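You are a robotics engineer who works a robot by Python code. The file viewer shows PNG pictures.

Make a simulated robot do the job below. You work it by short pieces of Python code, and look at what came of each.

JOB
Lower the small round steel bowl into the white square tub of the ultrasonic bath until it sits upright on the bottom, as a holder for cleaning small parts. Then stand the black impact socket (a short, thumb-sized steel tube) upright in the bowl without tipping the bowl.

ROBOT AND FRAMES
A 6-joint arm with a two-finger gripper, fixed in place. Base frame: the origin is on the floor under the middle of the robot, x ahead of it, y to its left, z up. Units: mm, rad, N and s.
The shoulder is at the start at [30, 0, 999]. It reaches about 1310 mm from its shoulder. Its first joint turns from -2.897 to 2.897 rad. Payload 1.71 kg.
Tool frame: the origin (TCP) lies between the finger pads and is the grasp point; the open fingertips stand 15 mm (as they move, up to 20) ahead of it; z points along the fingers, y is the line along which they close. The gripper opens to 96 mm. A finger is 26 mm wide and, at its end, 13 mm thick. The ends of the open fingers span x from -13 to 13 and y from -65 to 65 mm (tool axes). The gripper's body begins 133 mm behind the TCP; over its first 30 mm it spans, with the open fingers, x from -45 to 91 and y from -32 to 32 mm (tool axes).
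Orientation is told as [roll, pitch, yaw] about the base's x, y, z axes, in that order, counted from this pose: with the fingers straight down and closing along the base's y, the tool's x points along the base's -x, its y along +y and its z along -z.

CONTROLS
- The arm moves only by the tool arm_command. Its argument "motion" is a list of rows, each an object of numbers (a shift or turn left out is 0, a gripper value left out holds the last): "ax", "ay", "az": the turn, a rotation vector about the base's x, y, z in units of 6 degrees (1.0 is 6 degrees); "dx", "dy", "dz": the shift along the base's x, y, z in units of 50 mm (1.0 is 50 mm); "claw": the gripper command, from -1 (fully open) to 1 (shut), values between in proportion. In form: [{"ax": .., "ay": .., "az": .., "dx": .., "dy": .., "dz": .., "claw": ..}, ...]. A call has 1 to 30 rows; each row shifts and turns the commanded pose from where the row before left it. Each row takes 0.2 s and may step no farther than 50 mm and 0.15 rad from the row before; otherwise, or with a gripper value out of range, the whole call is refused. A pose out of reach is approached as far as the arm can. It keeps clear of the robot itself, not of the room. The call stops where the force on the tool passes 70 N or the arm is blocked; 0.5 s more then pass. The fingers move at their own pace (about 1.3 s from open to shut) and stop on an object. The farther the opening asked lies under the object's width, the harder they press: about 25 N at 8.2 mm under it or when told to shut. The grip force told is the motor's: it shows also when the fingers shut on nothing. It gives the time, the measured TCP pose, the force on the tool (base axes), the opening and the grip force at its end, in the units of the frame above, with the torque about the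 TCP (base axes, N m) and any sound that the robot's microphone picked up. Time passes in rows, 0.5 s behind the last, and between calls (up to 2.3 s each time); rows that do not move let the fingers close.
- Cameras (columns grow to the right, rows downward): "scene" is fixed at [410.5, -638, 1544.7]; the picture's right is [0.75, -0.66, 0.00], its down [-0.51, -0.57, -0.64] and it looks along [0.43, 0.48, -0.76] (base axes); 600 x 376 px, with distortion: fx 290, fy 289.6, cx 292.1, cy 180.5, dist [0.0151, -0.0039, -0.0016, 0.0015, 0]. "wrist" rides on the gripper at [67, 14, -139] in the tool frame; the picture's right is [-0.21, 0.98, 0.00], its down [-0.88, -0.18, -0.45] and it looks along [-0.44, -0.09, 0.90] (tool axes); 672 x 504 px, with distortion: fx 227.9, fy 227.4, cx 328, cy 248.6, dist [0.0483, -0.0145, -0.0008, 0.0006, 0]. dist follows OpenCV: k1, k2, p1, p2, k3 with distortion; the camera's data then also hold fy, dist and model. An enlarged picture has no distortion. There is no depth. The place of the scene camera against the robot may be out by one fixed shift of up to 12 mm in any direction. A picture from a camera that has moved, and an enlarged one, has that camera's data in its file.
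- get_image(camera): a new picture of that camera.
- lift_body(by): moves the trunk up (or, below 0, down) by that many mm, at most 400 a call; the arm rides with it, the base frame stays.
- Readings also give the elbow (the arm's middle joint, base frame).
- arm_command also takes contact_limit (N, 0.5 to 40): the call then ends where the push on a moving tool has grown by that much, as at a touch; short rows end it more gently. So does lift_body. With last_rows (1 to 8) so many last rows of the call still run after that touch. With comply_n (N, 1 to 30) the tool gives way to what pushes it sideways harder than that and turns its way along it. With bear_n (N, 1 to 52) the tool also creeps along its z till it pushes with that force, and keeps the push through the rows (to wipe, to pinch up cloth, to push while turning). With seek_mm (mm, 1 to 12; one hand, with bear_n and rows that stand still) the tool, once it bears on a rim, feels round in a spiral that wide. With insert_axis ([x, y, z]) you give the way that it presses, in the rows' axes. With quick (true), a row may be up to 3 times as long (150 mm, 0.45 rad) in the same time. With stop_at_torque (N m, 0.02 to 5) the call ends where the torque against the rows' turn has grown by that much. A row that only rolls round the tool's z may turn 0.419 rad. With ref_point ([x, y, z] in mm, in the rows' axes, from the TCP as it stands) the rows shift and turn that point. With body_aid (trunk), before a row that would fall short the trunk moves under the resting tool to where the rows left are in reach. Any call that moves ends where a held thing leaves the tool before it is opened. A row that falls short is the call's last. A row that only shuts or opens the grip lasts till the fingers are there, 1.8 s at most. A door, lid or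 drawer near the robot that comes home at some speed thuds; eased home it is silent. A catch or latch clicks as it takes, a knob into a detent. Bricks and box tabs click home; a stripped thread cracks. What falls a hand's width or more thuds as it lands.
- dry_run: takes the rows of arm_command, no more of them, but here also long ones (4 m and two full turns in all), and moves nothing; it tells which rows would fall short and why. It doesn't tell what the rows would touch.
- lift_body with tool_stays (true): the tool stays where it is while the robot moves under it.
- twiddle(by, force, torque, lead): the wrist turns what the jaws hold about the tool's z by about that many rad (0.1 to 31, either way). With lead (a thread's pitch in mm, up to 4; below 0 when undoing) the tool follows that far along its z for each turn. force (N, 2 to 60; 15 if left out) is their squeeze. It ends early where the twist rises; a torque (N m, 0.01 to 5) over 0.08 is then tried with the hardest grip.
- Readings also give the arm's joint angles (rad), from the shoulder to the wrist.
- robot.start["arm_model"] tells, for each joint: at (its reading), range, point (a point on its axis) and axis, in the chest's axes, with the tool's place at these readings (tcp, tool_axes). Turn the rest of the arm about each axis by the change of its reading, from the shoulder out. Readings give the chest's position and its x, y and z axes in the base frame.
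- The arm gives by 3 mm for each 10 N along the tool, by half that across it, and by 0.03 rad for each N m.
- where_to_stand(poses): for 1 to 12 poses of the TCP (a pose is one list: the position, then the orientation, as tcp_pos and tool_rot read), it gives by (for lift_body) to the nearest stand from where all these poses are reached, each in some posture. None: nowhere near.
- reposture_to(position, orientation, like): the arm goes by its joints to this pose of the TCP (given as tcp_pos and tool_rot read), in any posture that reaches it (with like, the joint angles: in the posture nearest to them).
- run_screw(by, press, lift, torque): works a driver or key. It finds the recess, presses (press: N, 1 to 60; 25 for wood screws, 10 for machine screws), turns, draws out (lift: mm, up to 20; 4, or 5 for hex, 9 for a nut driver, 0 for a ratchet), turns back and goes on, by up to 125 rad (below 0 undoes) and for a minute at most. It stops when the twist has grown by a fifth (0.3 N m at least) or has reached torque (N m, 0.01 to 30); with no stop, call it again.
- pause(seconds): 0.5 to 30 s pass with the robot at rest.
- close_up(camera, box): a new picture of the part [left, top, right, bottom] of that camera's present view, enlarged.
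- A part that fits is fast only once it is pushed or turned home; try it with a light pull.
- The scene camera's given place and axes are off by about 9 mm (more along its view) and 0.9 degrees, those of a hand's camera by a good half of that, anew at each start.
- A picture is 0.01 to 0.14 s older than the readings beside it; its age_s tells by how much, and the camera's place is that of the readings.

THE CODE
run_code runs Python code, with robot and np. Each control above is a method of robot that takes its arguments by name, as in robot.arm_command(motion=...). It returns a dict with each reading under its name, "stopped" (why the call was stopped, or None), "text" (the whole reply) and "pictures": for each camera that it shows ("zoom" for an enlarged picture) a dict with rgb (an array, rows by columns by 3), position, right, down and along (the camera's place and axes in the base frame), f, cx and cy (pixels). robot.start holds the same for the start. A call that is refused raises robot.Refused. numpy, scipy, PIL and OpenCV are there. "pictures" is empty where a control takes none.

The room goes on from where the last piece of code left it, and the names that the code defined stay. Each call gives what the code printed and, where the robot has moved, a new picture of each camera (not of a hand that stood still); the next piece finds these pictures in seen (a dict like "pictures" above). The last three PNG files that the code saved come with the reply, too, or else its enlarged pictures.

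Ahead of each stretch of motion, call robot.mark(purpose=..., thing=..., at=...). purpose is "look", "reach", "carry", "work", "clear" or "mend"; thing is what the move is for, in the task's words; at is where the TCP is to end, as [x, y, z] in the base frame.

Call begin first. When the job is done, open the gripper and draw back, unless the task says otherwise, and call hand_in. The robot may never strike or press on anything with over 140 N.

Request:
begin()

```text
The code runs in /workdir/runs/start0.
clock: 0.0
tcp_pos: [331.1, -361.0, 1062.3]
tool_rot: [-0.003, 0.0, -0.002]
force: [0.6, 0.2, 0.2]
ft_torque: [0.02, -0.03, -0.01]
grip_width: 95.8
grasp_force: 0.0
joint angles: [0.909, -0.141, 0.0, 1.958, 0.01, 1.56, -0.909]
elbow: [-11.7, 57.1, 1491.1]
trunk travel left (down, up): [-166.0, 224.0]
chest position: [16.4, -0.2, 999.0]
chest axes: [[0.9999, 0.0, -0.0155], [0.0, 1.0, 0.0], [0.0155, 0.0, 0.9999]]
at 0 s; pictures: scene, wrist
```

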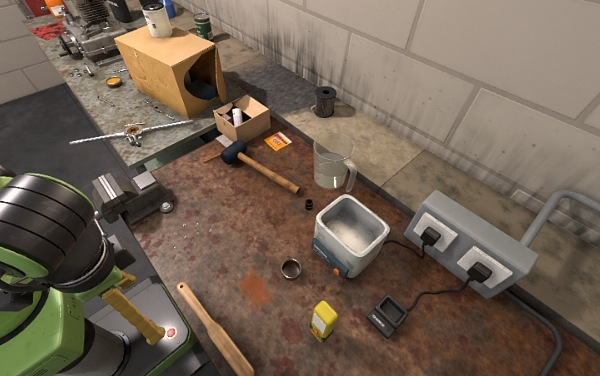

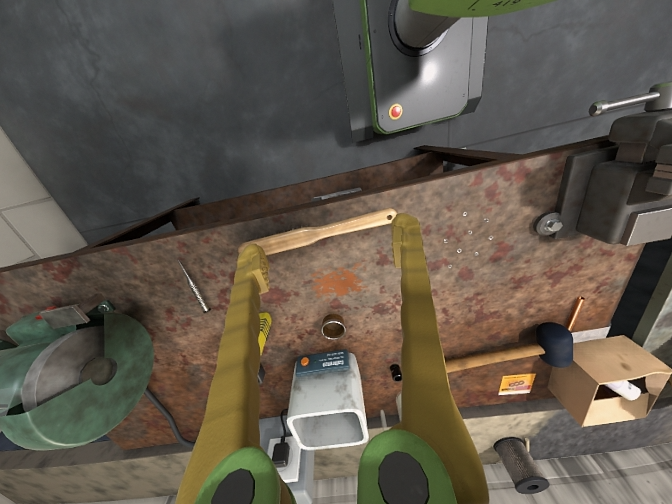

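```python
import numpy as np, cv2
from PIL import Image
print(robot.start.keys())
for k,v in robot.start['pictures'].items():
    print(k,{a:(b if a!='rgb' else b.shape) for a,b in v.items()})
print(robot.start['arm_model'])
z1=robot.close_up(camera='scene',box=[260,180,400,290])
z2=robot.close_up(camera='wrist',box=[270,300,430,460])
for z in (z1,z2):
    print({a:(b if a!='rgb' else b.shape) for a,b in z['pictures']['zoom'].items()})
```

```text
dict_keys(['stopped', 'text', 'clock', 'tcp_pos', 'tool_rot', 'force', 'ft_torque', 'grip_width', 'grasp_force', 'joint angles', 'elbow', 'trunk travel left (down, up)', 'chest position', 'chest axes', 'pictures', 'arm_model'])
scene {'position': array([ 410.5, -638. , 1544.7]), 'right': array([ 0.7508, -0.6606,  0.    ]), 'down': array([-0.5052, -0.5742, -0.6442]), 'along': array([ 0.4256,  0.4837, -0.7648]), 'f': 290.0, 'cx': 292.1, 'cy': 180.5, 'fy': 289.6, 'dist': array([ 0.0151, -0.0039, -0.0016,  0.0015,  0.    ]), 'model': 'radial', 'age_s': 0.108, 'rgb': (376, 600, 3)}
wrist {'position': array([ 262.8, -345. , 1200.6]), 'right': array([ 0.2061,  0.9785, -0.0018]), 'down': array([ 0.877 , -0.1839,  0.4438]), 'along': array([ 0.434 , -0.0931, -0.8961]), 'f': 227.9, 'cx': 328.0, 'cy': 248.6, 'fy': 227.4, 'dist': array([ 0.0483, -0.0145, -0.0008,  0.0006,  0.    ]), 'model': 'radial', 'age_s': 0.115, 'rgb': (504, 672, 3)}
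{'at': [0.91001, -0.14137, 0.0, 1.95808, 0.01065, 1.56085, -0.90984], 'range': [[-2.86234, 2.86234], [-0.90757, 1.46608], [0.0, 0.0], [0.48869, 2.9147], [-2.86234, 2.86234], [-2.00713, 2.00713], [-3.00197, 3.00197]], 'point': [[17.2, 0.0, -177.3], [14.5, 0.0, 0.6], [-0.8, 16.7, 148.7], [-36.4, 55.5, 494.1], [228.2, -281.3, 324.2], [289.5, -360.3, 325.1], [291.5, -360.4, 260.1]], 'axis': [[0.0155, 0.0, -0.9999], [0.0, 0.0, 0.0], [0.0, 0.0, 0.0], [0.0, 0.0, 0.0], [0.6136, -0.7896, 0.0095], [0.7893, 0.6136, 0.0228], [0.03, -0.0014, -0.9996]], 'slides': [False, False, False, False, False, False, False], 'tcp': [297.1, -360.6, 73.2], 'tool_axes': [[-0.9996, 0.0003, -0.03], [0.0003, 1.0, -0.0014], [0.03, -0.0014, -0.9996]]}
{'position': array([ 410.5, -638. , 1544.7]), 'right': array([ 0.7508, -0.6606,  0.    ]), 'down': array([-0.5052, -0.5742, -0.6442]), 'along': array([ 0.4256,  0.4837, -0.7648]), 'f': 991.3, 'cx': 171.1, 'cy': 1.6, 'age_s': 0.108, 'rgb': (377, 600, 3)}
{'position': array([ 262.8, -345. , 1200.6]), 'right': array([ 0.2061,  0.9785, -0.0018]), 'down': array([ 0.877 , -0.1839,  0.4438]), 'along': array([ 0.434 , -0.0931, -0.8961]), 'f': 742.7, 'cx': 265.7, 'cy': -166.2, 'age_s': 0.115, 'rgb': (506, 672, 3)}
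at 0 s; pictures: 002_zoom.png, 003_zoom.png
```

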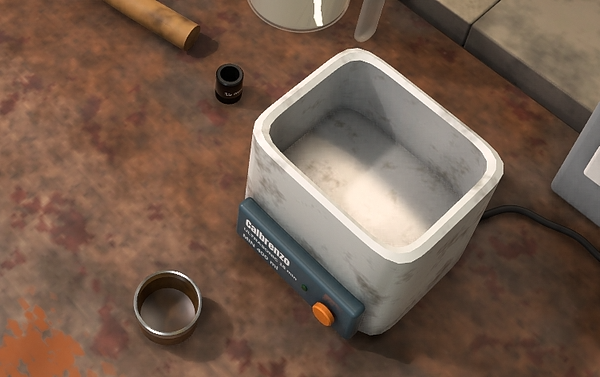

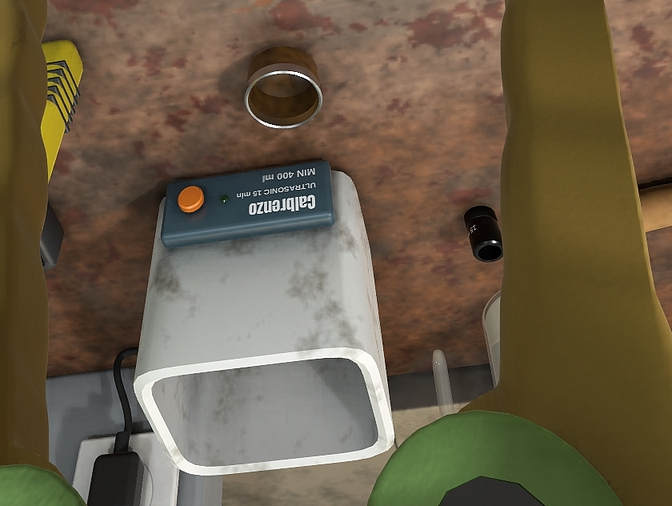

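```python
Z={}
def zoom(name,cam,box,save=True):
    z=robot.close_up(camera=cam,box=box)['pictures']['zoom']
    Z[name]=z
    if save: Image.fromarray(z['rgb']).save(name+'.png')
    print(name,z['f'],z['cx'],z['cy'],z['rgb'].shape)
    return z
Z['s0']=z1['pictures']['zoom'];Z['w0']=z2['pictures']['zoom']
def ray(c,u,v):
    if 'dist' in c:
        K=np.array([[c['f'],0,c['cx']],[0,c.get('fy',c['f']),c['cy']],[0,0,1]])
        x,y=cv2.undistortPoints(np.array([[[u,v]]],float),K,np.array(c['dist']))[0,0]
    else:
        x=(u-c['cx'])/c['f'];y=(v-c['cy'])/c['f']
    d=np.array(c['along'])+x*np.array(c['right'])+y*np.array(c['down'])
    return np.array(c['position'],float),d/np.linalg.norm(d)
def onz(c,u,v,z):
    p,d=ray(c,u,v);return p+d*(z-p[2])/d[2]
def proj(c,P):
    q=np.atleast_2d(P)-np.array(c['position'])
    w=q@np.array(c['along']);x=q@np.array(c['right'])/w;y=q@np.array(c['down'])/w
    if 'dist' in c:
        k1,k2,p1,p2,k3=c['dist'];r=x*x+y*y;s=1+k1*r+k2*r*r+k3*r**3
        x,y=x*s+2*p1*x*y+p2*(r+2*x*x),y*s+p1*(r+2*y*y)+2*p2*x*y
    return np.c_[c['f']*x+c['cx'],c.get('fy',c['f'])*y+c['cy']]
def tri(*obs):
    A=np.zeros((3,3));b=np.zeros(3);R=[]
    for c,u,v in obs:
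        p,d=ray(c,u,v);M=np.eye(3)-np.outer(d,d);A+=M;b+=M@p;R.append((M,p))
    X=np.linalg.solve(A,b)
    return X,[float(np.linalg.norm(M@(X-p))) for M,p in R]
zoom('sb','scene',[265,252,315,286])
zoom('wb','wrist',[308,308,360,347])
zoom('ss','scene',[290,192,330,218])
```

```text
sb 3203.6 323.4 -791.0 (377, 600, 3)
wb 2956.6 258.9 -766.7 (506, 672, 3)
ss 4196.5 41.2 -167.3 (377, 600, 3)
at 0 s; pictures: sb.png, wb.png, ss.png
```

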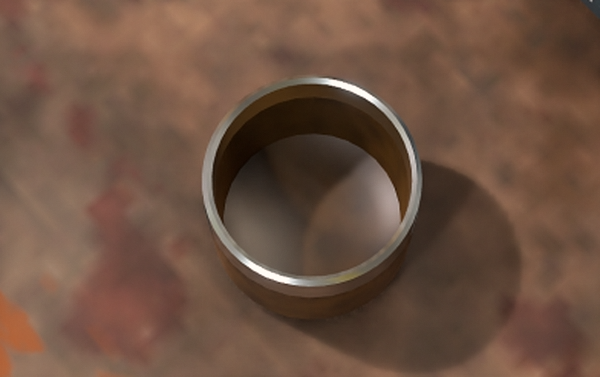

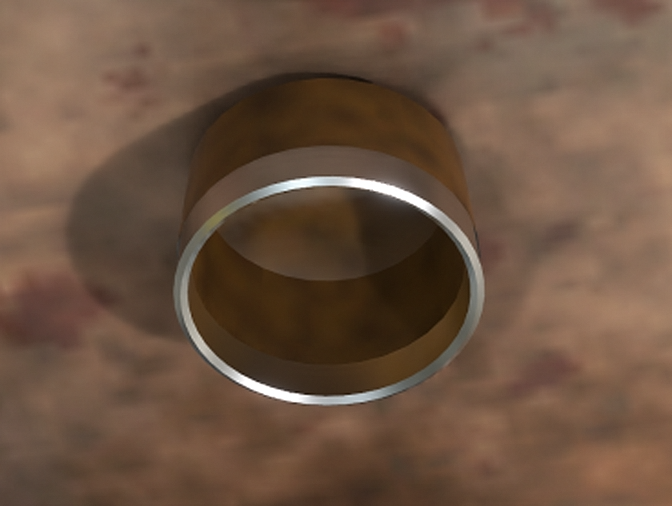

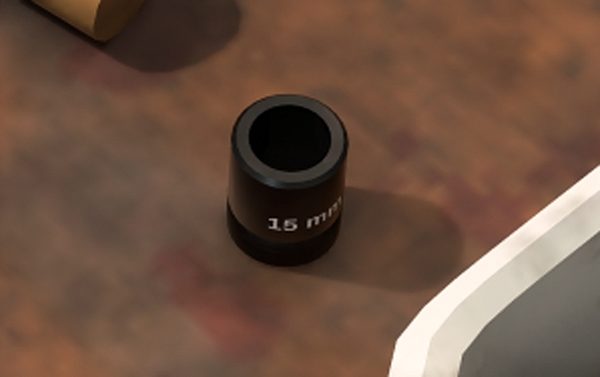

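```python
zoom('ws','wrist',[376,356,416,386])
zoom('st','scene',[295,188,410,282])
zoom('wt','wrist',[270,345,390,455])
print(tri((Z['sb'],312,181),(Z['wb'],329,290)))
print(tri((Z['s0'],229.5,75),(Z['w0'],488,250)))
print(tri((Z['s0'],321,315),(Z['w0'],190,198)))
```

```text
ws 3463.4 -681.1 -1584.1 (506, 672, 3)
st 1160.3 59.3 -30.0 (377, 600, 3)
wt 1088.3 326.6 -456.7 (506, 672, 3)
(array([ 606.01960246, -411.11892123,  859.63044791]), [4.9837865798656065, 4.98378657986564])
(array([ 775.44123851, -296.97128372,  862.04251193]), [2.8690301615137743, 2.8690301615138893])
(array([ 682.71975408, -490.61068777,  858.69278706]), [4.978969853484572, 4.978969853484463])
at 0 s; pictures: ws.png, st.png, wt.png
```

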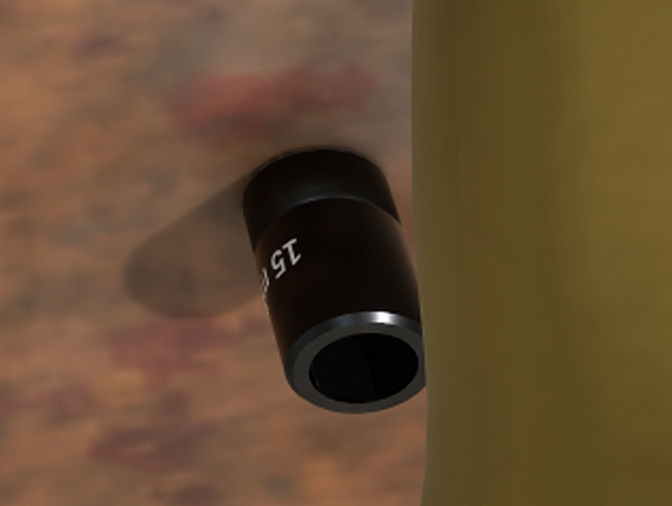

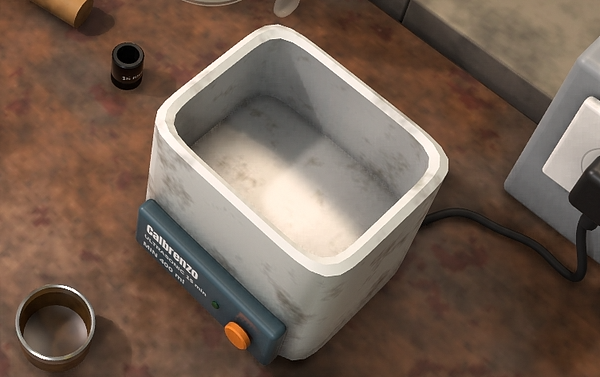

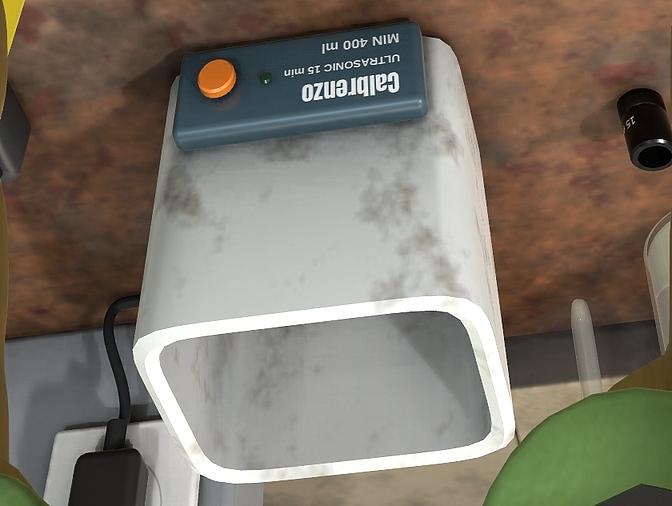

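```python
np.set_printoptions(precision=1,suppress=True)
# inner corners of the tub rim
sc={'near+y':(175,117),'far+y':(280,39),'far-y':(429,160),'near-y':(323,258)}
wc={'near+y':(455,318),'far+y':(486,436),'far-y':(222,467),'near-y':(162,350)}
for k in sc: print(k,tri((Z['st'],*sc[k]),(Z['wt'],*wc[k])))
for z in (950,960,970,980):
    print(z,[onz(Z['st'],*sc[k],z)[:2] for k in sc],[onz(Z['wt'],*wc[k],z)[:2] for k in sc])
print('bowl')
for z in (850,860,870):
    a=onz(Z['sb'],202,181,z);b=onz(Z['sb'],423,181,z);c=onz(Z['wb'],173,292,z);d=onz(Z['wb'],485,290,z)
    print(z,(a+b)/2,np.linalg.norm(a-b),(c+d)/2,np.linalg.norm(c-d))
print('socket',tri((Z['ss'],290,138),(Z['ws'],362,366)))
for z in (850,860,870):
    a=onz(Z['ss'],231,142,z);b=onz(Z['ss'],349,142,z)
    print(z,(a+b)/2,np.linalg.norm(a-b))
S=robot.start['pictures']['scene'];W=robot.start['pictures']['wrist']
print('brush hole',tri((S,182.5,286.5),(W,389.5,217)))
print('card',tri((S,278,142),(W,517,384)))
print('stain',tri((S,255,288),(W,337,282)))
```

```text
near+y (array([ 717.1, -393.6,  954.5]), [3.7307341321757437, 3.730734132175858])
far+y (array([ 810.7, -394.8,  951.6]), [3.9405172083704527, 3.9405172083703])
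far-y (array([ 810.5, -511.7,  952. ]), [4.874035291195257, 4.874035291195347])
near-y (array([ 714.8, -511.7,  953.9]), [4.964789655784443, 4.96478965578449])
950 [array([ 717.2, -395.5]), array([ 809.2, -398.2]), array([ 808.3, -515.6]), array([ 713.3, -515.1])] [array([ 730.2, -391.9]), array([ 820. , -392.4]), array([ 821.9, -510.7]), array([ 728.3, -511.8])]
960 [array([ 712. , -399.6]), array([ 802.5, -402.2]), array([ 801.6, -517.6]), array([ 708.2, -517.2])] [array([ 711.6, -390. ]), array([ 797.7, -390.5]), array([ 799.6, -504. ]), array([ 709.7, -505.2])]
970 [array([ 706.8, -403.7]), array([ 795.8, -406.2]), array([ 794.9, -519.7]), array([ 703.1, -519.3])] [array([ 692.9, -388.1]), array([ 775.5, -388.6]), array([ 777.3, -497.4]), array([ 691.1, -498.5])]
980 [array([ 701.7, -407.8]), array([ 789. , -410.3]), array([ 788.2, -521.7]), array([ 698. , -521.3])] [array([ 674.3, -386.3]), array([ 753.3, -386.7]), array([ 755. , -490.8]), array([ 672.5, -491.9])]
bowl
850 [ 605.7 -412.5  850. ] 49.90964883829078 [ 620.6 -409.5  850. ] 50.16862795420612
860 [ 602.9 -415.7  860. ] 49.19121427893711 [ 610.4 -407.7  860. ] 48.737691617805524
870 [ 600. -419.  870.] 48.472779719583556 [ 600.2 -405.8  870. ] 47.30675528140491
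socket (array([ 776.2, -296.5,  863. ]), [3.0423715358239414, 3.0423715358240067])
850 [ 780.7 -294.   850. ] 24.049516764113882
860 [ 775.4 -299.   860. ] 23.70333111902791
870 [ 770.1 -303.9  870. ] 23.357145473942193
brush hole (array([ 384.6, -282.8,  874.5]), [5.103231102935648, 5.103231102935705])
card (array([887.7, -16.3, 836.1]), [2.9883448777935433, 2.9883448777935917])
stain (array([ 513.2, -383.3,  832.2]), [3.1316920013108147, 3.131692001310855])
at 0 s; pictures: none, as the robot has not moved
```

```python
zoom('sg','scene',[70,250,200,360])
zoom('wf1','wrist',[215,230,295,310])
zoom('wf2','wrist',[365,200,445,280])
for z in (850,860,870,880,890): print(z,onz(Z['st'],262,97,z),onz(Z['st'],398,207,z))
```

```text
sg 994.3 836.9 -238.4 (377, 600, 3)
wf1 1441.6 793.8 117.7 (506, 672, 3)
wf2 1441.6 -146.0 306.8 (506, 672, 3)
850 [ 827.6 -384.   850. ] [ 830.2 -503.5  850. ]
860 [ 821.5 -387.6  860. ] [ 824.2 -505.4  860. ]
870 [ 815.5 -391.3  870. ] [ 818.1 -507.3  870. ]
880 [ 809.5 -394.9  880. ] [ 812.1 -509.3  880. ]
890 [ 803.5 -398.6  890. ] [ 806.1 -511.2  890. ]
at 0 s; pictures: sg.png, wf1.png, wf2.png
```

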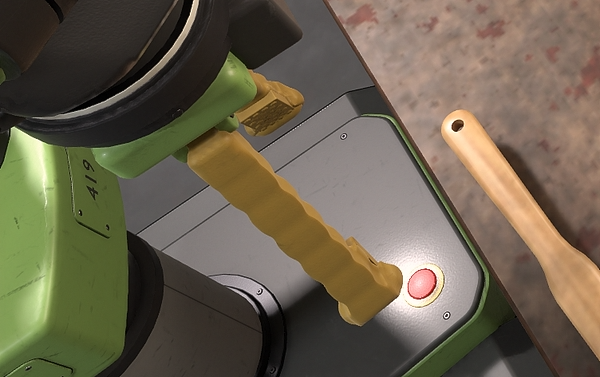

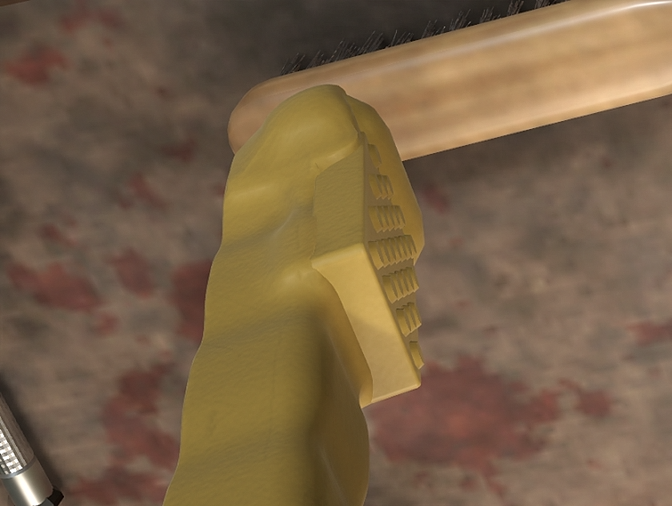

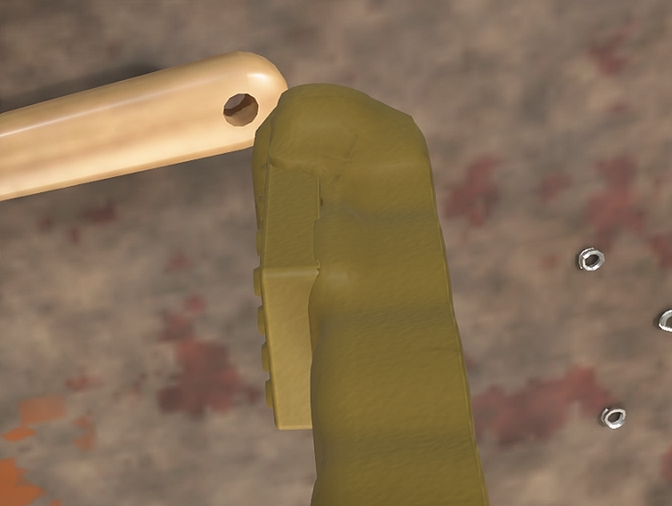

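```python
from scipy.spatial.transform import Rotation as Rot
print('yellow',onz(S,322,335,830),tri((S,324,308),(W,262,345)))
print('jug base',onz(S,330,178,830),'handle',onz(S,349,190,850))
def rowsfrom(p0,pts):
    out=[];p=np.array(p0,float)
    for q in pts:
        d=(np.array(q)-p)/50;p=np.array(q,float);out.append(dict(dx=d[0],dy=d[1],dz=d[2]))
    return out
p0=robot.start['tcp_pos']
r=robot.dry_run(motion=rowsfrom(p0,[(606,-410,930),(606,-410,855),(606,-410,1010),(765,-452,1010),(765,-452,895),(765,-452,1010),(776,-296,1000),(776,-296,870)]))
print(r['text'])
```

```text
yellow [ 561.1 -566.9  830. ] (array([ 587.1, -540.2,  892.4]), [1.4911324257490224, 1.49113242574908])
jug base [ 907.5 -259.2  830. ] handle [ 902.1 -341.5  850. ]
every row is in reach
at 0 s; pictures: scene, wrist
```

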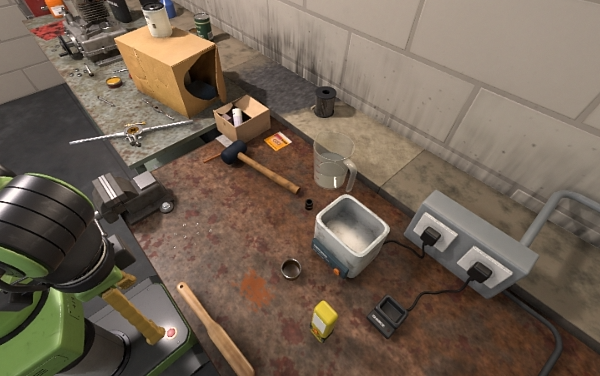

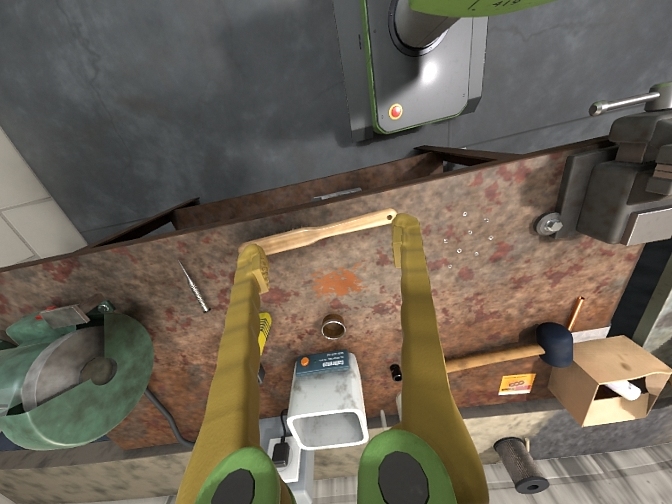

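```python
def claw(w): return float(np.clip(1-w/48.0,-1,1))
def bez(P,n=400):
    P=np.array(P,float);t=np.linspace(0,1,n)[:,None,None];Q=np.repeat(P[None],n,0)
    while Q.shape[1]>1: Q=Q[:,:-1]*(1-t)+Q[:,1:]*t
    return Q[:,0]
def path_rows(C,n,w0=None,w1=None,rot=None):
    C=np.array(C,float);s=np.r_[0,np.cumsum(np.linalg.norm(np.diff(C,axis=0),axis=1))]
    t=np.linspace(0,1,n+1);e=t*t*(3-2*t)
    pts=np.c_[[np.interp(e*s[-1],s,C[:,i]) for i in range(3)]].T
    rows=[]
    for i in range(n):
        d=(pts[i+1]-pts[i])/50;r=dict(dx=float(d[0]),dy=float(d[1]),dz=float(d[2]))
        if rot is not None:
            a=np.array(rot)*(e[i+1]-e[i])/np.radians(6);r.update(ax=float(a[0]),ay=float(a[1]),az=float(a[2]))
        if w1 is not None: r['claw']=claw(w1 if w0 is None else w0+(w1-w0)*(i+1)/n)
        rows.append(r)
    return rows
def show(r):
    print({k:r[k] for k in ('stopped','clock','tcp_pos','force','grip_width','grasp_force')}, 'rot',[round(float(a),4) for a in r['tool_rot']],'tq',[round(float(a),3) for a in r['ft_torque']])
cmd=np.array([606,-409,925.])
robot.mark(purpose='reach',thing='small round steel bowl',at=[606,-409,856])
r=robot.arm_command(motion=path_rows(bez([p0,(590,-407,1050),cmd]),14,w1=80,rot=[0.003,0,0.002]))
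print(r['text'])
```

```text
clock: 3.9
tcp_pos: [603.0, -409.3, 925.5]
tool_rot: [-0.003, 0.0, -0.002]
force: [-0.1, -0.3, -0.2]
ft_torque: [0.02, -0.03, 0.0]
grip_width: 80.4
grasp_force: 0.0
joint angles: [0.634, 0.44, 0.0, 2.182, 0.007, 1.559, -0.634]
elbow: [203.5, -123.2, 1452.0]
joints allow a turn about the tool's z of: [3.491, -2.269]
trunk travel left (down, up): [-166.0, 224.0]
chest position: [16.5, -0.3, 999.0]
chest axes: [[0.9999, 0.0, -0.0156], [0.0, 1.0, 0.0], [0.0156, 0.0, 0.9999]]
at 4 s; pictures: scene, wrist
```

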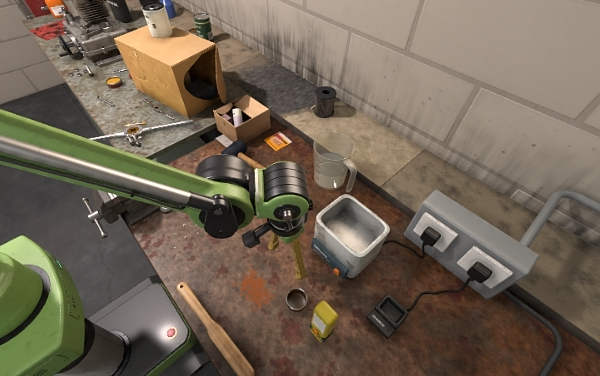

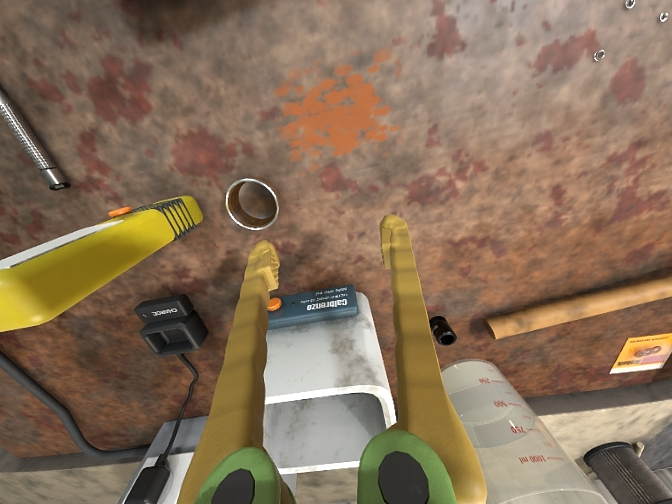

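```python
W1=seen['wrist'];S1=seen['scene']
zoom('sb1','scene',[271,282,321,316])
zoom('wb1','wrist',[197,163,307,245])
zoom('sg1','scene',[240,215,370,345])
```

```text
sb1 3211.4 257.5 -1125.3 (377, 600, 3)
wb1 1411.8 801.1 527.4 (506, 672, 3)
sg1 840.4 262.8 -100.1 (377, 600, 3)
at 4 s; pictures: sb1.png, wb1.png, sg1.png
```

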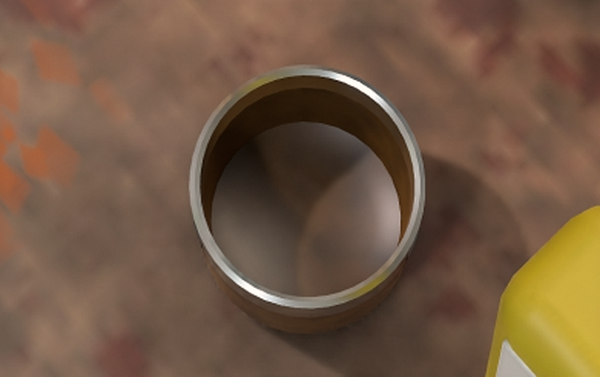

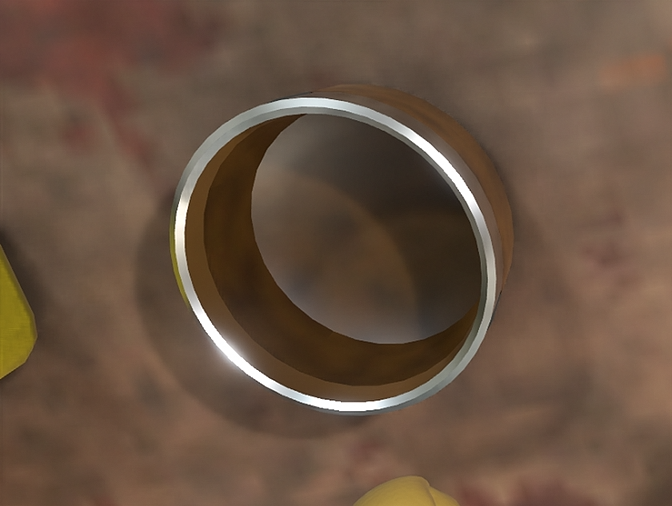

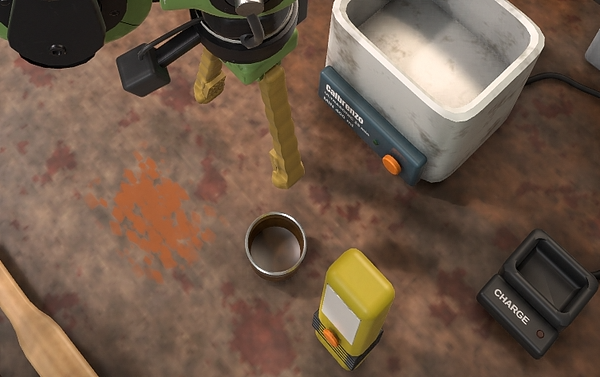

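```python
from scipy.optimize import least_squares
def fitcirc(c,pts,z):
    P=np.array([onz(c,u,v,z)[:2] for u,v in pts])
    s=least_squares(lambda a:np.linalg.norm(P-a[:2],axis=1)-a[2],np.r_[P.mean(0),20]);return s.x,round(float(np.abs(s.fun).max()),2)
rim_wb1=[(170,233),(306,96),(499,275),(360,415),(200,147),(440,151),(462,373),(226,358)]
rim_sb1=[(190,190),(307,65),(425,186),(308,309)]
for z in (855,860,865): print(z,fitcirc(Z['wb1'],rim_wb1,z),fitcirc(Z['sb1'],rim_sb1,z))
print('yellow button',tri((Z['sg1'],331,337),(W1,120,211)))
print('yellow base',[onz(W1,u,v,830) for u,v in [(190,195),(203,218)]],[onz(Z['sg1'],u,v,830) for u,v in [(316,338),(352,372),(378,345)]])
for z in (950,970,990):print('top',z,[onz(Z['sg1'],u,v,z) for u,v in [(326,275),(354,249),(393,283),(368,310)]])
zoom('wy1','wrist',[0,170,230,345])
zoom('sy1','scene',[285,285,365,350])
zoom('ws1','wrist',[415,305,475,355])
```

```text
855 (array([ 579.3, -474.8,   24.5]), 0.12) (array([ 565.8, -477.4,   24.7]), 0.12)
860 (array([ 578.3, -472.8,   23.9]), 0.12) (array([ 564.6, -478.5,   24.5]), 0.12)
865 (array([ 577.3, -470.9,   23.4]), 0.12) (array([ 563.5, -479.7,   24.3]), 0.12)
yellow button (array([ 550. , -560.1,  889.6]), [6.1187175168132395, 6.118717516813452])
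yellow base [array([ 561.4, -541.9,  830. ]), array([ 586.6, -540.1,  830. ])] [array([ 546.7, -545.4,  830. ]), array([ 551. , -580.3,  830. ]), array([ 579.1, -580.5,  830. ])]
top 950 [array([ 555.5, -537.6,  950. ]), array([ 581.7, -538.1,  950. ]), array([ 585.6, -570.8,  950. ]), array([ 561. , -571.4,  950. ])]
top 970 [array([ 550.6, -540.9,  970. ]), array([ 576. , -541.4,  970. ]), array([ 579.7, -573.1,  970. ]), array([ 555.9, -573.7,  970. ])]
top 990 [array([ 545.7, -544.3,  990. ]), array([ 570.2, -544.8,  990. ]), array([ 573.8, -575.3,  990. ]), array([ 550.9, -575.9,  990. ])]
wy1 665.7 940.4 227.0 (506, 672, 3)
sy1 1681.8 110.2 -606.2 (377, 600, 3)
ws1 2322.6 -835.0 -565.8 (506, 672, 3)
at 4 s; pictures: wy1.png, sy1.png, ws1.png
```

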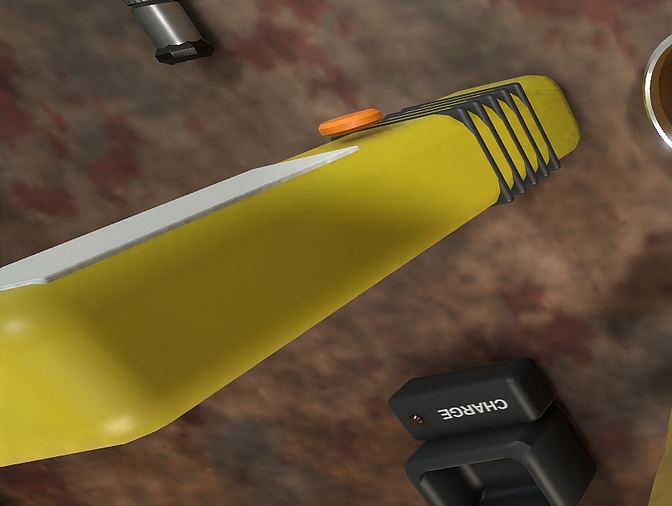

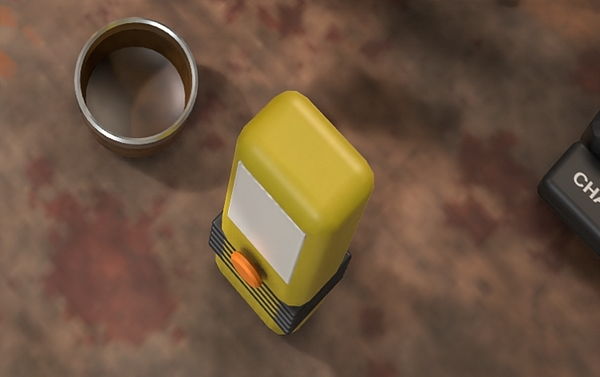

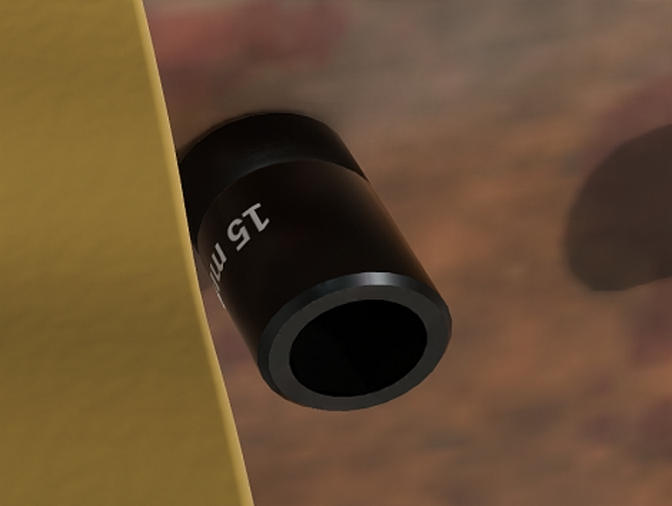

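```python
r1=r
zoom('wf1b','wrist',[225,228,305,308])
zoom('wf2b','wrist',[355,202,435,282])
zoom('sf1','scene',[255,228,325,288])
```

```text
wf1b 1440.1 731.1 130.3 (506, 672, 3)
wf2b 1440.1 -83.8 294.2 (506, 672, 3)
sf1 1816.8 313.5 -298.0 (377, 600, 3)
at 4 s; pictures: wf1b.png, wf2b.png, sf1.png
```

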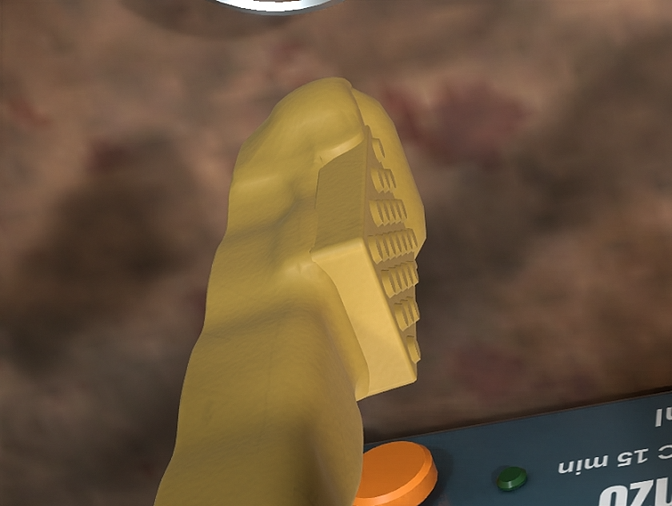

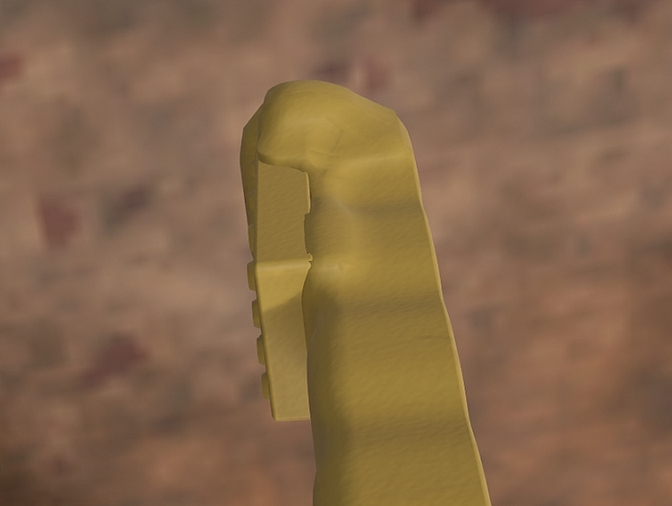

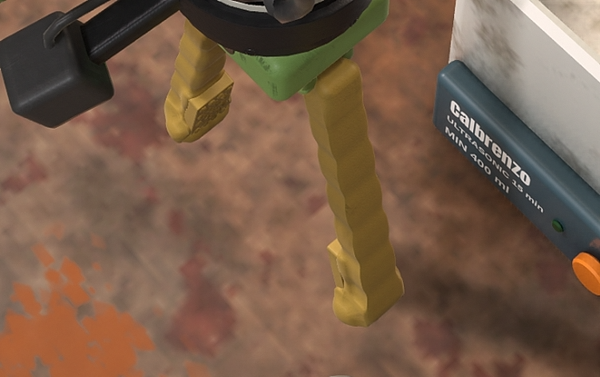

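```python
def ortho(c,z=830,x0=380,x1=920,y0=-760,y1=-100,res=1.0):
    xs=np.arange(x0,x1,res);ys=np.arange(y0,y1,res)
    X,Y=np.meshgrid(xs,ys,indexing='ij');P=np.c_[X.ravel(),Y.ravel(),np.full(X.size,z)]
    uv=proj(c,P).astype(np.float32).reshape(X.shape+(2,))
    return cv2.remap(c['rgb'],uv[...,0],uv[...,1],cv2.INTER_CUBIC)
zoom('sw1','scene',[190,150,430,376],save=False)
def match(ca,cb,z=830,h=18,s=22,step=18,thr=0.85):
    def prep(c):
        o=ortho(c,z).astype(np.float32);m=o.sum(2)>0
        g=np.log(o+20);g=cv2.GaussianBlur(g,(0,0),1.5)-cv2.GaussianBlur(g,(0,0),8);return g,m
    A,ma=prep(ca);B,mb=prep(cb);out=[]
    for i in range(h+s,A.shape[0]-h-s-1,step):
        for j in range(h+s,A.shape[1]-h-s-1,step):
            if not(ma[i-h-8:i+h+9,j-h-8:j+h+9].all() and mb[i-h-s:i+h+s+1,j-h-s:j+h+s+1].all()):continue
            T=A[i-h:i+h+1,j-h:j+h+1]
            if np.abs(T).max()>0.35: continue
            R=cv2.matchTemplate(B[i-h-s:i+h+s+1,j-h-s:j+h+s+1],T,cv2.TM_CCOEFF_NORMED)
            a,b=np.unravel_index(R.argmax(),R.shape)
            if R[a,b]<thr or min(a,b)<1 or max(a,b)>2*s-1:continue
            da=0.5*(R[a-1,b]-R[a+1,b])/(R[a-1,b]-2*R[a,b]+R[a+1,b]);db=0.5*(R[a,b-1]-R[a,b+1])/(R[a,b-1]-2*R[a,b]+R[a,b+1])
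            Pa=np.array([380+i,-760+j,z]);Pb=Pa+[a+da-s,b+db-s,0]
            out.append((proj(ca,Pa)[0],proj(cb,Pb)[0],Pa,Pb-Pa))
    return out
M01=match(W,W1);Ms1=match(Z['sw1'],W1);Ms0=match(S,W,thr=0.8)
for M in (M01,Ms1,Ms0):
    D=np.array([m[3] for m in M]);print(len(M),D.mean(0),D.std(0))
Image.fromarray(np.hstack([ortho(W),ortho(W1),ortho(Z['sw1'])])).save('o.png')
```

```text
sw1 483.8 270.7 50.8 (377, 600, 3)
73 [ 2.9 -2.8  0. ] [5.5 5.7 0. ]
84 [13.2  2.3  0. ] [1.6 2.1 0. ]
202 [8.9 3.4 0. ] [0.9 1.3 0. ]
at 4 s; pictures: o.png
```

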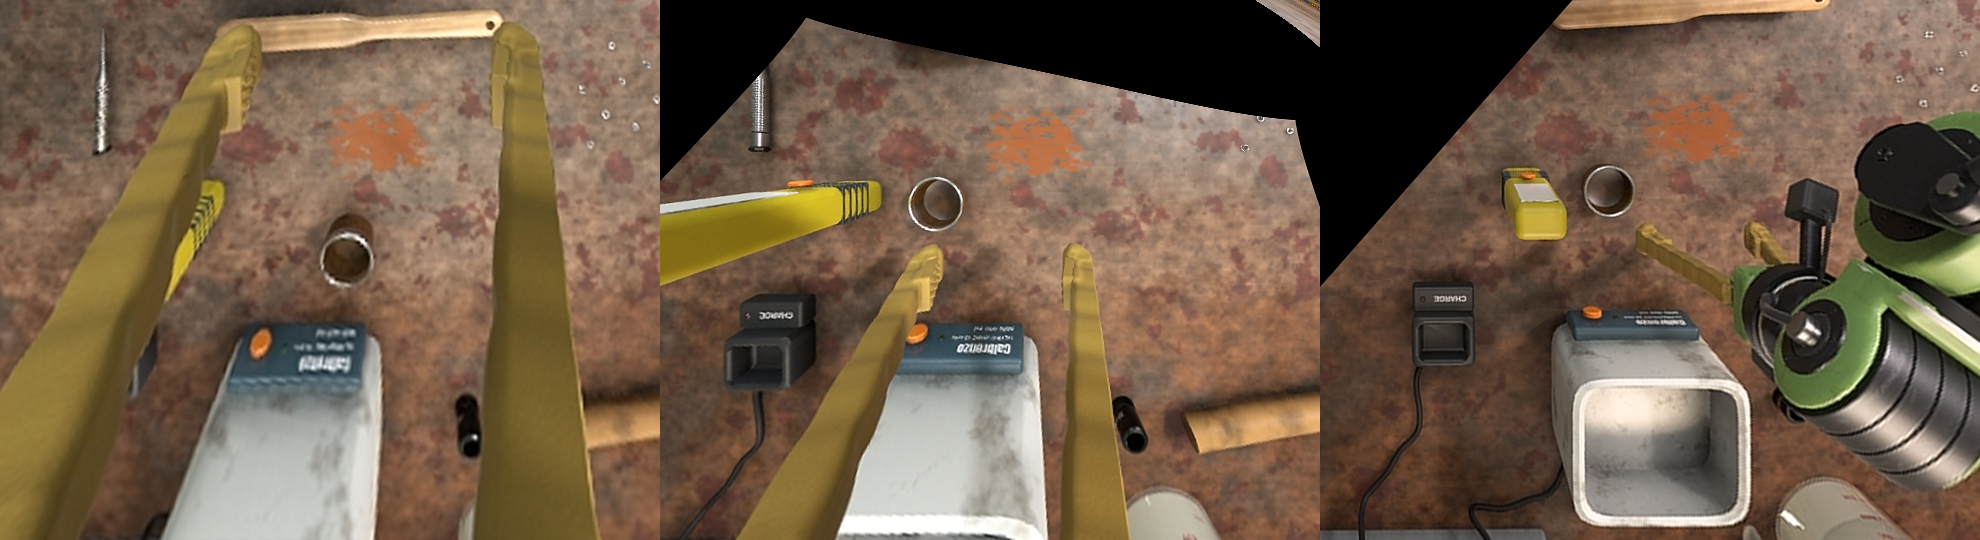

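```python
def corr(c,p):
    B=np.c_[c['right'],c['down'],c['along']];B2=B@Rot.from_rotvec(p[3:6]).as_matrix()
    d={k:v for k,v in c.items()};d['position']=np.array(c['position'])+B@p[:3]
    d['right'],d['down'],d['along']=B2.T;return d
def isscene(c): return abs(c['position'][2]-1544.7)<0.5
def C(c,x=None):
    x=X if x is None else x
    return corr(c,x[:6] if isscene(c) else x[6:12])
def norm_xy(c,uv):
    uv=np.array(uv,float).reshape(-1,2)
    if 'dist' in c:
        K=np.array([[c['f'],0,c['cx']],[0,c.get('fy',c['f']),c['cy']],[0,0,1]])
        return cv2.undistortPoints(uv[:,None],K,np.array(c['dist']))[:,0]
    return (uv-[c['cx'],c['cy']])/c['f']
def onzv(c,xy,z):
    d=c['along']+xy[:,:1]*c['right']+xy[:,1:]*c['down'];return c['position']+d*((z-c['position'][2])/d[:,2:])
def toolR(r): return Rot.from_euler('xyz',r['tool_rot']).as_matrix()@np.diag([-1,1,-1.])
plane=[]
def addplane(ca,cb,M): plane.append((ca,cb,norm_xy(ca,[m[0] for m in M]),norm_xy(cb,[m[1] for m in M])))
addplane(W,W1,M01);addplane(Z['sw1'],W1,Ms1);addplane(S,W,Ms0)
fing=[(robot.start,[('wf1',1,-1,362,243),('wf1',-1,-1,420,386),('wf2',1,1,261,267),('wf2',-1,1,276,429)]),
      (r1,[('wf1b',1,-1,360,238),('wf1b',-1,-1,416,380),('wf2b',1,1,255,262),('wf2b',-1,1,274,420),('sf1',1,1,197,110),('sf1',-1,1,232,81),('sf1',1,-1,328,247)])]
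def res(x,verbose=False):
    R=[x[:3]/[7,7,9],x[3:6]/0.01,x[6:9]/3.2,x[9:12]/0.0055]
    for ca,cb,a,b in plane:
        e=(onzv(C(ca,x),a,x[12])-onzv(C(cb,x),b,x[12]))[:,:2];R.append(e.ravel()/1.0)
        if verbose:print('plane',len(e),np.round(np.median(np.abs(e)),2))
    for i,(rr,obs) in enumerate(fing):
        for n,sx,sy,u,v in obs:
            P=np.array(rr['tcp_pos'])+toolR(rr)@[sx*x[13],sy*x[14+2*i],x[15+2*i]]
            e=proj(C(Z[n],x),P)[0]-[u,v];R.append(e/2)
            if verbose:print(n,e,end=';')
    return np.concatenate(R)
x0=np.r_[np.zeros(12),830,10,48,-12,40,-11]
sol=least_squares(res,x0,loss='soft_l1',x_scale='jac');X=sol.x
sd=np.sqrt(np.diag(np.linalg.inv(sol.jac.T@sol.jac)))
res(X,True);print();print([f'{a:.4f}+-{b:.4f}' for a,b in zip(X,sd)])
for z in (850,855,860,865): print(z,fitcirc(C(Z['wb1']),rim_wb1,z),fitcirc(C(Z['sb1']),rim_sb1,z))
print('old bowl',tri((C(Z['sb']),312,181),(C(Z['wb']),329,290)))
print('socket',tri((C(Z['ss']),290,138),(C(Z['ws']),362,367),(C(Z['ws1']),357,347)))
for k in sc: print(k,tri((C(Z['st']),*sc[k]),(C(Z['wt']),*wc[k])))
```

```text
plane 73 0.26
plane 84 0.15
plane 202 0.15
wf1 [ 1.  -0.2];wf1 [ 0.7 -1.4];wf2 [0.7 3.7];wf2 [ 1.7 -0.3];wf1b [-1.2 -2.8];wf1b [-1.7  0. ];wf2b [-1.5 -0. ];wf2b [-0.6  0.8];sf1 [-0.2 -1.5];sf1 [ 2.4 -2.1];sf1 [-1.1 -0. ];
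['1.3045+-1.0713', '-5.3282+-2.6870', '2.9702+-2.7528', '-0.0046+-0.0018', '0.0087+-0.0013', '0.0071+-0.0009', '-0.3868+-0.1182', '-6.3782+-1.6921', '-1.0925+-3.1972', '0.0005+-0.0003', '-0.0032+-0.0005', '0.0073+-0.0006', '820.5731+-3.5735', '9.0666+-0.1239', '42.5325+-0.3556', '-10.5002+-3.7562', '35.6479+-0.2954', '-11.6385+-3.7595']
850 (array([ 573.1, -475.4,   24.9]), 0.13) (array([ 572.6, -477.6,   24.9]), 0.11)
855 (array([ 572.1, -473.4,   24.3]), 0.13) (array([ 571.4, -478.7,   24.7]), 0.11)
860 (array([ 571. , -471.5,   23.7]), 0.12) (array([ 570.3, -479.9,   24.5]), 0.1)
865 (array([ 570. , -469.5,   23.1]), 0.12) (array([ 569.2, -481. ,   24.3]), 0.1)
old bowl (array([ 613.5, -412.3,  847. ]), [1.2352620975714936, 1.2352620975714566])
socket (array([ 789. , -296.4,  850.4]), [1.3649294355532873, 1.0069463787038753, 0.3616534489647732])
near+y (array([ 726.4, -395.7,  945.8]), [0.9777898773369339, 0.9777898773367526])
far+y (array([ 820.9, -397.8,  943.5]), [1.6155382784178616, 1.6155382784178458])
far-y (array([ 818.1, -516.8,  945.1]), [1.6685958106481757, 1.668595810647936])
near-y (array([ 721.3, -516. ,  946.7]), [1.2598259072878426, 1.2598259072879558])
at 4 s; pictures: none, as the robot has not moved
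```

```python
rim_wb=[(173,293),(329,175),(485,290),(329,406)]
for z in (844,846,848,850): print(z,fitcirc(C(Z['wb']),rim_wb,z),fitcirc(C(Z['sb']),[(202,183),(312,75),(423,180),(312,287)],z),fitcirc(C(Z['wb1']),rim_wb1,z),fitcirc(C(Z['sb1']),rim_sb1,z))
print('inner rim',fitcirc(C(Z['wb1']),[(186,235),(310,113),(481,275),(355,400)],847))
for z in (818,820,822,824,826): print('floor',z,fitcirc(C(Z['wb1']),[(251,205),(268,147),(303,115),(270,272),(320,325),(388,344),(440,333)],z))
# draw the nominal finger geometry
def overlay(c,pts,col=(255,0,0),img=None,rad=2):
    im=c['rgb'].copy() if img is None else img
    for u,v in proj(C(c),np.array(pts)): cv2.circle(im,(int(round(u)),int(round(v))),rad,col,-1)
    return im
def T(rr,pts): return np.array(rr['tcp_pos'])+np.array(pts,float)@toolR(rr).T
tips=[(x,s*y,15) for x in np.linspace(-13,13,9) for s in (-1,1) for y in (50,57,65)]
ims=[overlay(Z[n],T(robot.start,tips)) for n in ('wf1','wf2')]
Image.fromarray(np.hstack(ims)).save('a.png')
Image.fromarray(cv2.resize(overlay(Z['sg'],T(robot.start,tips+[(a*X[13],b*X[14],X[15]) for a in (-1,1) for b in (-1,1)]),rad=1),None,fx=2,fy=2)).save('b.png')
```

```text
844 (array([ 618.4, -412.2,   25.4]), 0.05) (array([ 614. , -412.1,   25.1]), 0.04) (array([ 574.3, -477.7,   25.6]), 0.13) (array([ 573.9, -476.3,   25.1]), 0.11)
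846 (array([ 616.3, -411.8,   25.3]), 0.05) (array([ 613.5, -412.7,   25.1]), 0.04) (array([ 573.9, -476.9,   25.4]), 0.13) (array([ 573.5, -476.7,   25. ]), 0.11)
848 (array([ 614.3, -411.4,   25.1]), 0.05) (array([ 612.9, -413.4,   25. ]), 0.04) (array([ 573.5, -476.1,   25.1]), 0.13) (array([ 573. , -477.2,   24.9]), 0.11)
850 (array([ 612.3, -411. ,   25. ]), 0.05) (array([ 612.3, -414. ,   24.9]), 0.04) (array([ 573.1, -475.4,   24.9]), 0.13) (array([ 572.6, -477.6,   24.9]), 0.11)
inner rim (array([ 573.5, -476.7,   22.7]), 0.02)
floor 818 (array([ 574.8, -478.9,   21.4]), 0.21)
floor 820 (array([ 574.5, -478.1,   21.2]), 0.21)
floor 822 (array([ 574.1, -477.4,   21. ]), 0.2)
floor 824 (array([ 573.7, -476.7,   20.8]), 0.2)
floor 826 (array([ 573.4, -476. ,   20.7]), 0.2)
at 4 s; pictures: a.png, b.png
```

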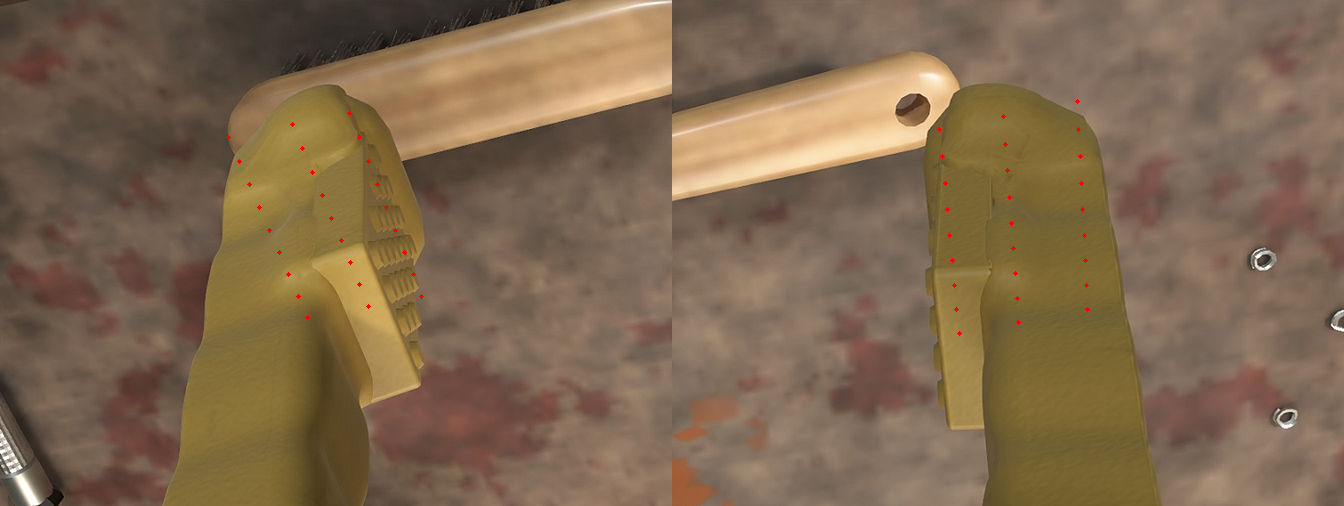

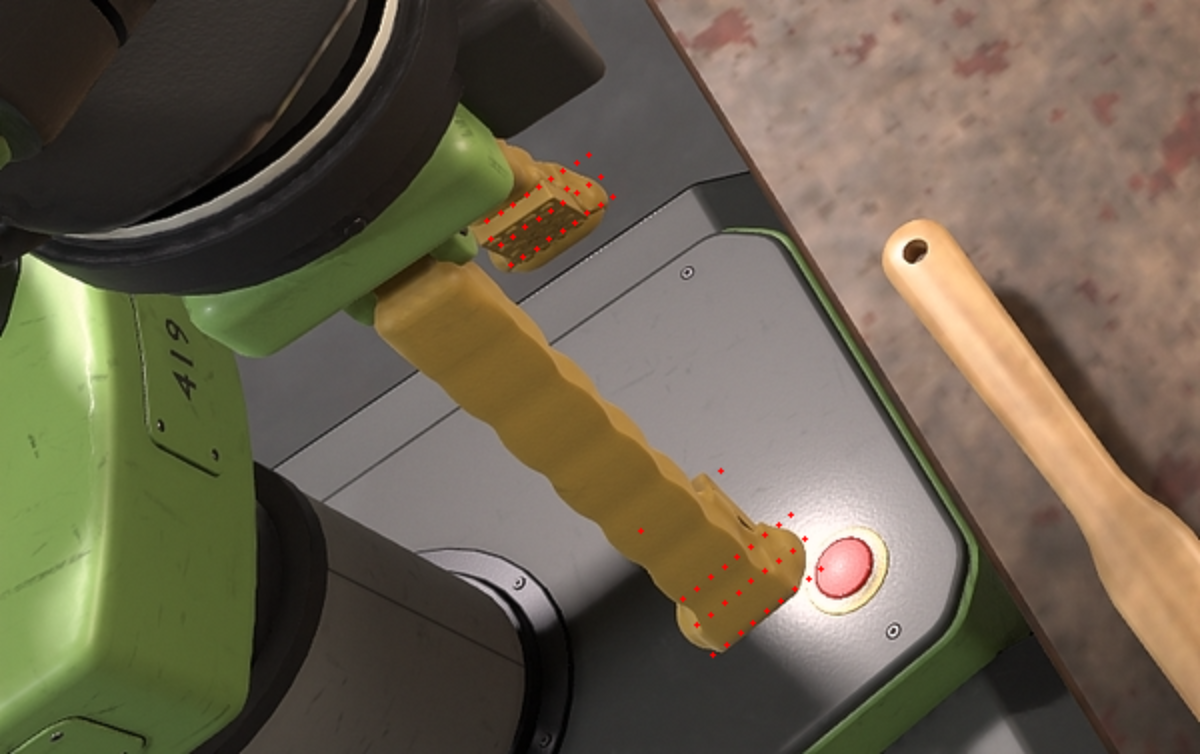

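```python
print(W1['position'],Z['wf1b']['position'],Z['wb1']['position'],r1['pictures'].keys())
R0=toolR(robot.start);B0=np.c_[W['right'],W['down'],W['along']]
camT=R0.T@(W['position']-np.array(robot.start['tcp_pos']));camB=R0.T@B0
print(camT)
def pose_of(c):
    Rt=np.c_[c['right'],c['down'],c['along']]@camB.T
    return dict(tcp_pos=c['position']-Rt@camT,tool_rot=Rot.from_matrix(Rt@np.diag([-1,1,-1.])).as_euler('xyz'))
print(pose_of(W1)['tcp_pos'],pose_of(W1)['tool_rot']*1000)
g=robot.get_image(camera='wrist');print(g['text'])
print('light top',tri((C(Z['sy1']),293,100),(C(Z['wy1']),120,425)),tri((C(Z['sy1']),245,140),(C(Z['wy1']),15,325)))
print('light base',[onz(C(Z['wy1']),u,v,821) for u,v in [(545,77),(580,135)]])
```

```text
[ 536.4 -393.4 1064. ] [ 536.4 -393.4 1064. ] [ 536.4 -393.4 1064. ] dict_keys([])
[  68.3   15.4 -138.3]
[ 604.5 -409.4  925.6] [-2.8  1.3 -2.2]
taken
light top (array([ 578.1, -545. ,  976.3]), [0.3303698846789607, 0.3303698846789952]) (array([ 557. , -543.6,  977.6]), [0.051462821465538953, 0.0514628214656363])
light base [array([ 556.2, -545.9,  821. ]), array([ 579.3, -543.3,  821. ])]
at 4 s; pictures: none, as the robot has not moved
```

```python
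fing[1]=(pose_of(W1),fing[1][1])
sol=least_squares(res,X,loss='soft_l1',x_scale='jac');X=sol.x
res(X,True);print();print([f'{a:.4f}' for a in X])
for z in (844,846,848,850): print(z,fitcirc(C(Z['wb1']),rim_wb1,z),fitcirc(C(Z['sb1']),rim_sb1,z))
g=robot.get_image(camera='scene')['pictures']['scene'];print(np.abs(g['rgb'].astype(int)-S1['rgb']).mean())
```

```text
plane 73 0.26
plane 84 0.16
plane 202 0.16
wf1 [-0.6 -1.3];wf1 [-0.1 -0.8];wf2 [-0.6  2.3];wf2 [0.6 0.3];wf1b [ 0.3 -2.2];wf1b [-0.7 -0.5];wf2b [-0.1  0.9];wf2b [0.4 0.3];sf1 [-0.1 -1.9];sf1 [ 2.3 -2.3];sf1 [-1.  -0.4];
['2.5184', '-6.2965', '3.0743', '-0.0046', '0.0087', '0.0071', '-0.2849', '-4.8490', '-0.9435', '0.0005', '-0.0032', '0.0073', '821.1181', '9.0062', '41.7522', '-13.3639', '35.6743', '-11.9534']
844 (array([ 575.8, -478.1,   25.7]), 0.13) (array([ 575.5, -476.3,   25.1]), 0.11)
846 (array([ 575.4, -477.3,   25.4]), 0.13) (array([ 575. , -476.8,   25. ]), 0.11)
848 (array([ 575. , -476.5,   25.2]), 0.13) (array([ 574.6, -477.2,   24.9]), 0.11)
850 (array([ 574.6, -475.8,   25. ]), 0.13) (array([ 574.1, -477.7,   24.9]), 0.11)
0.8036997635933806
at 4 s; pictures: none, as the robot has not moved
```

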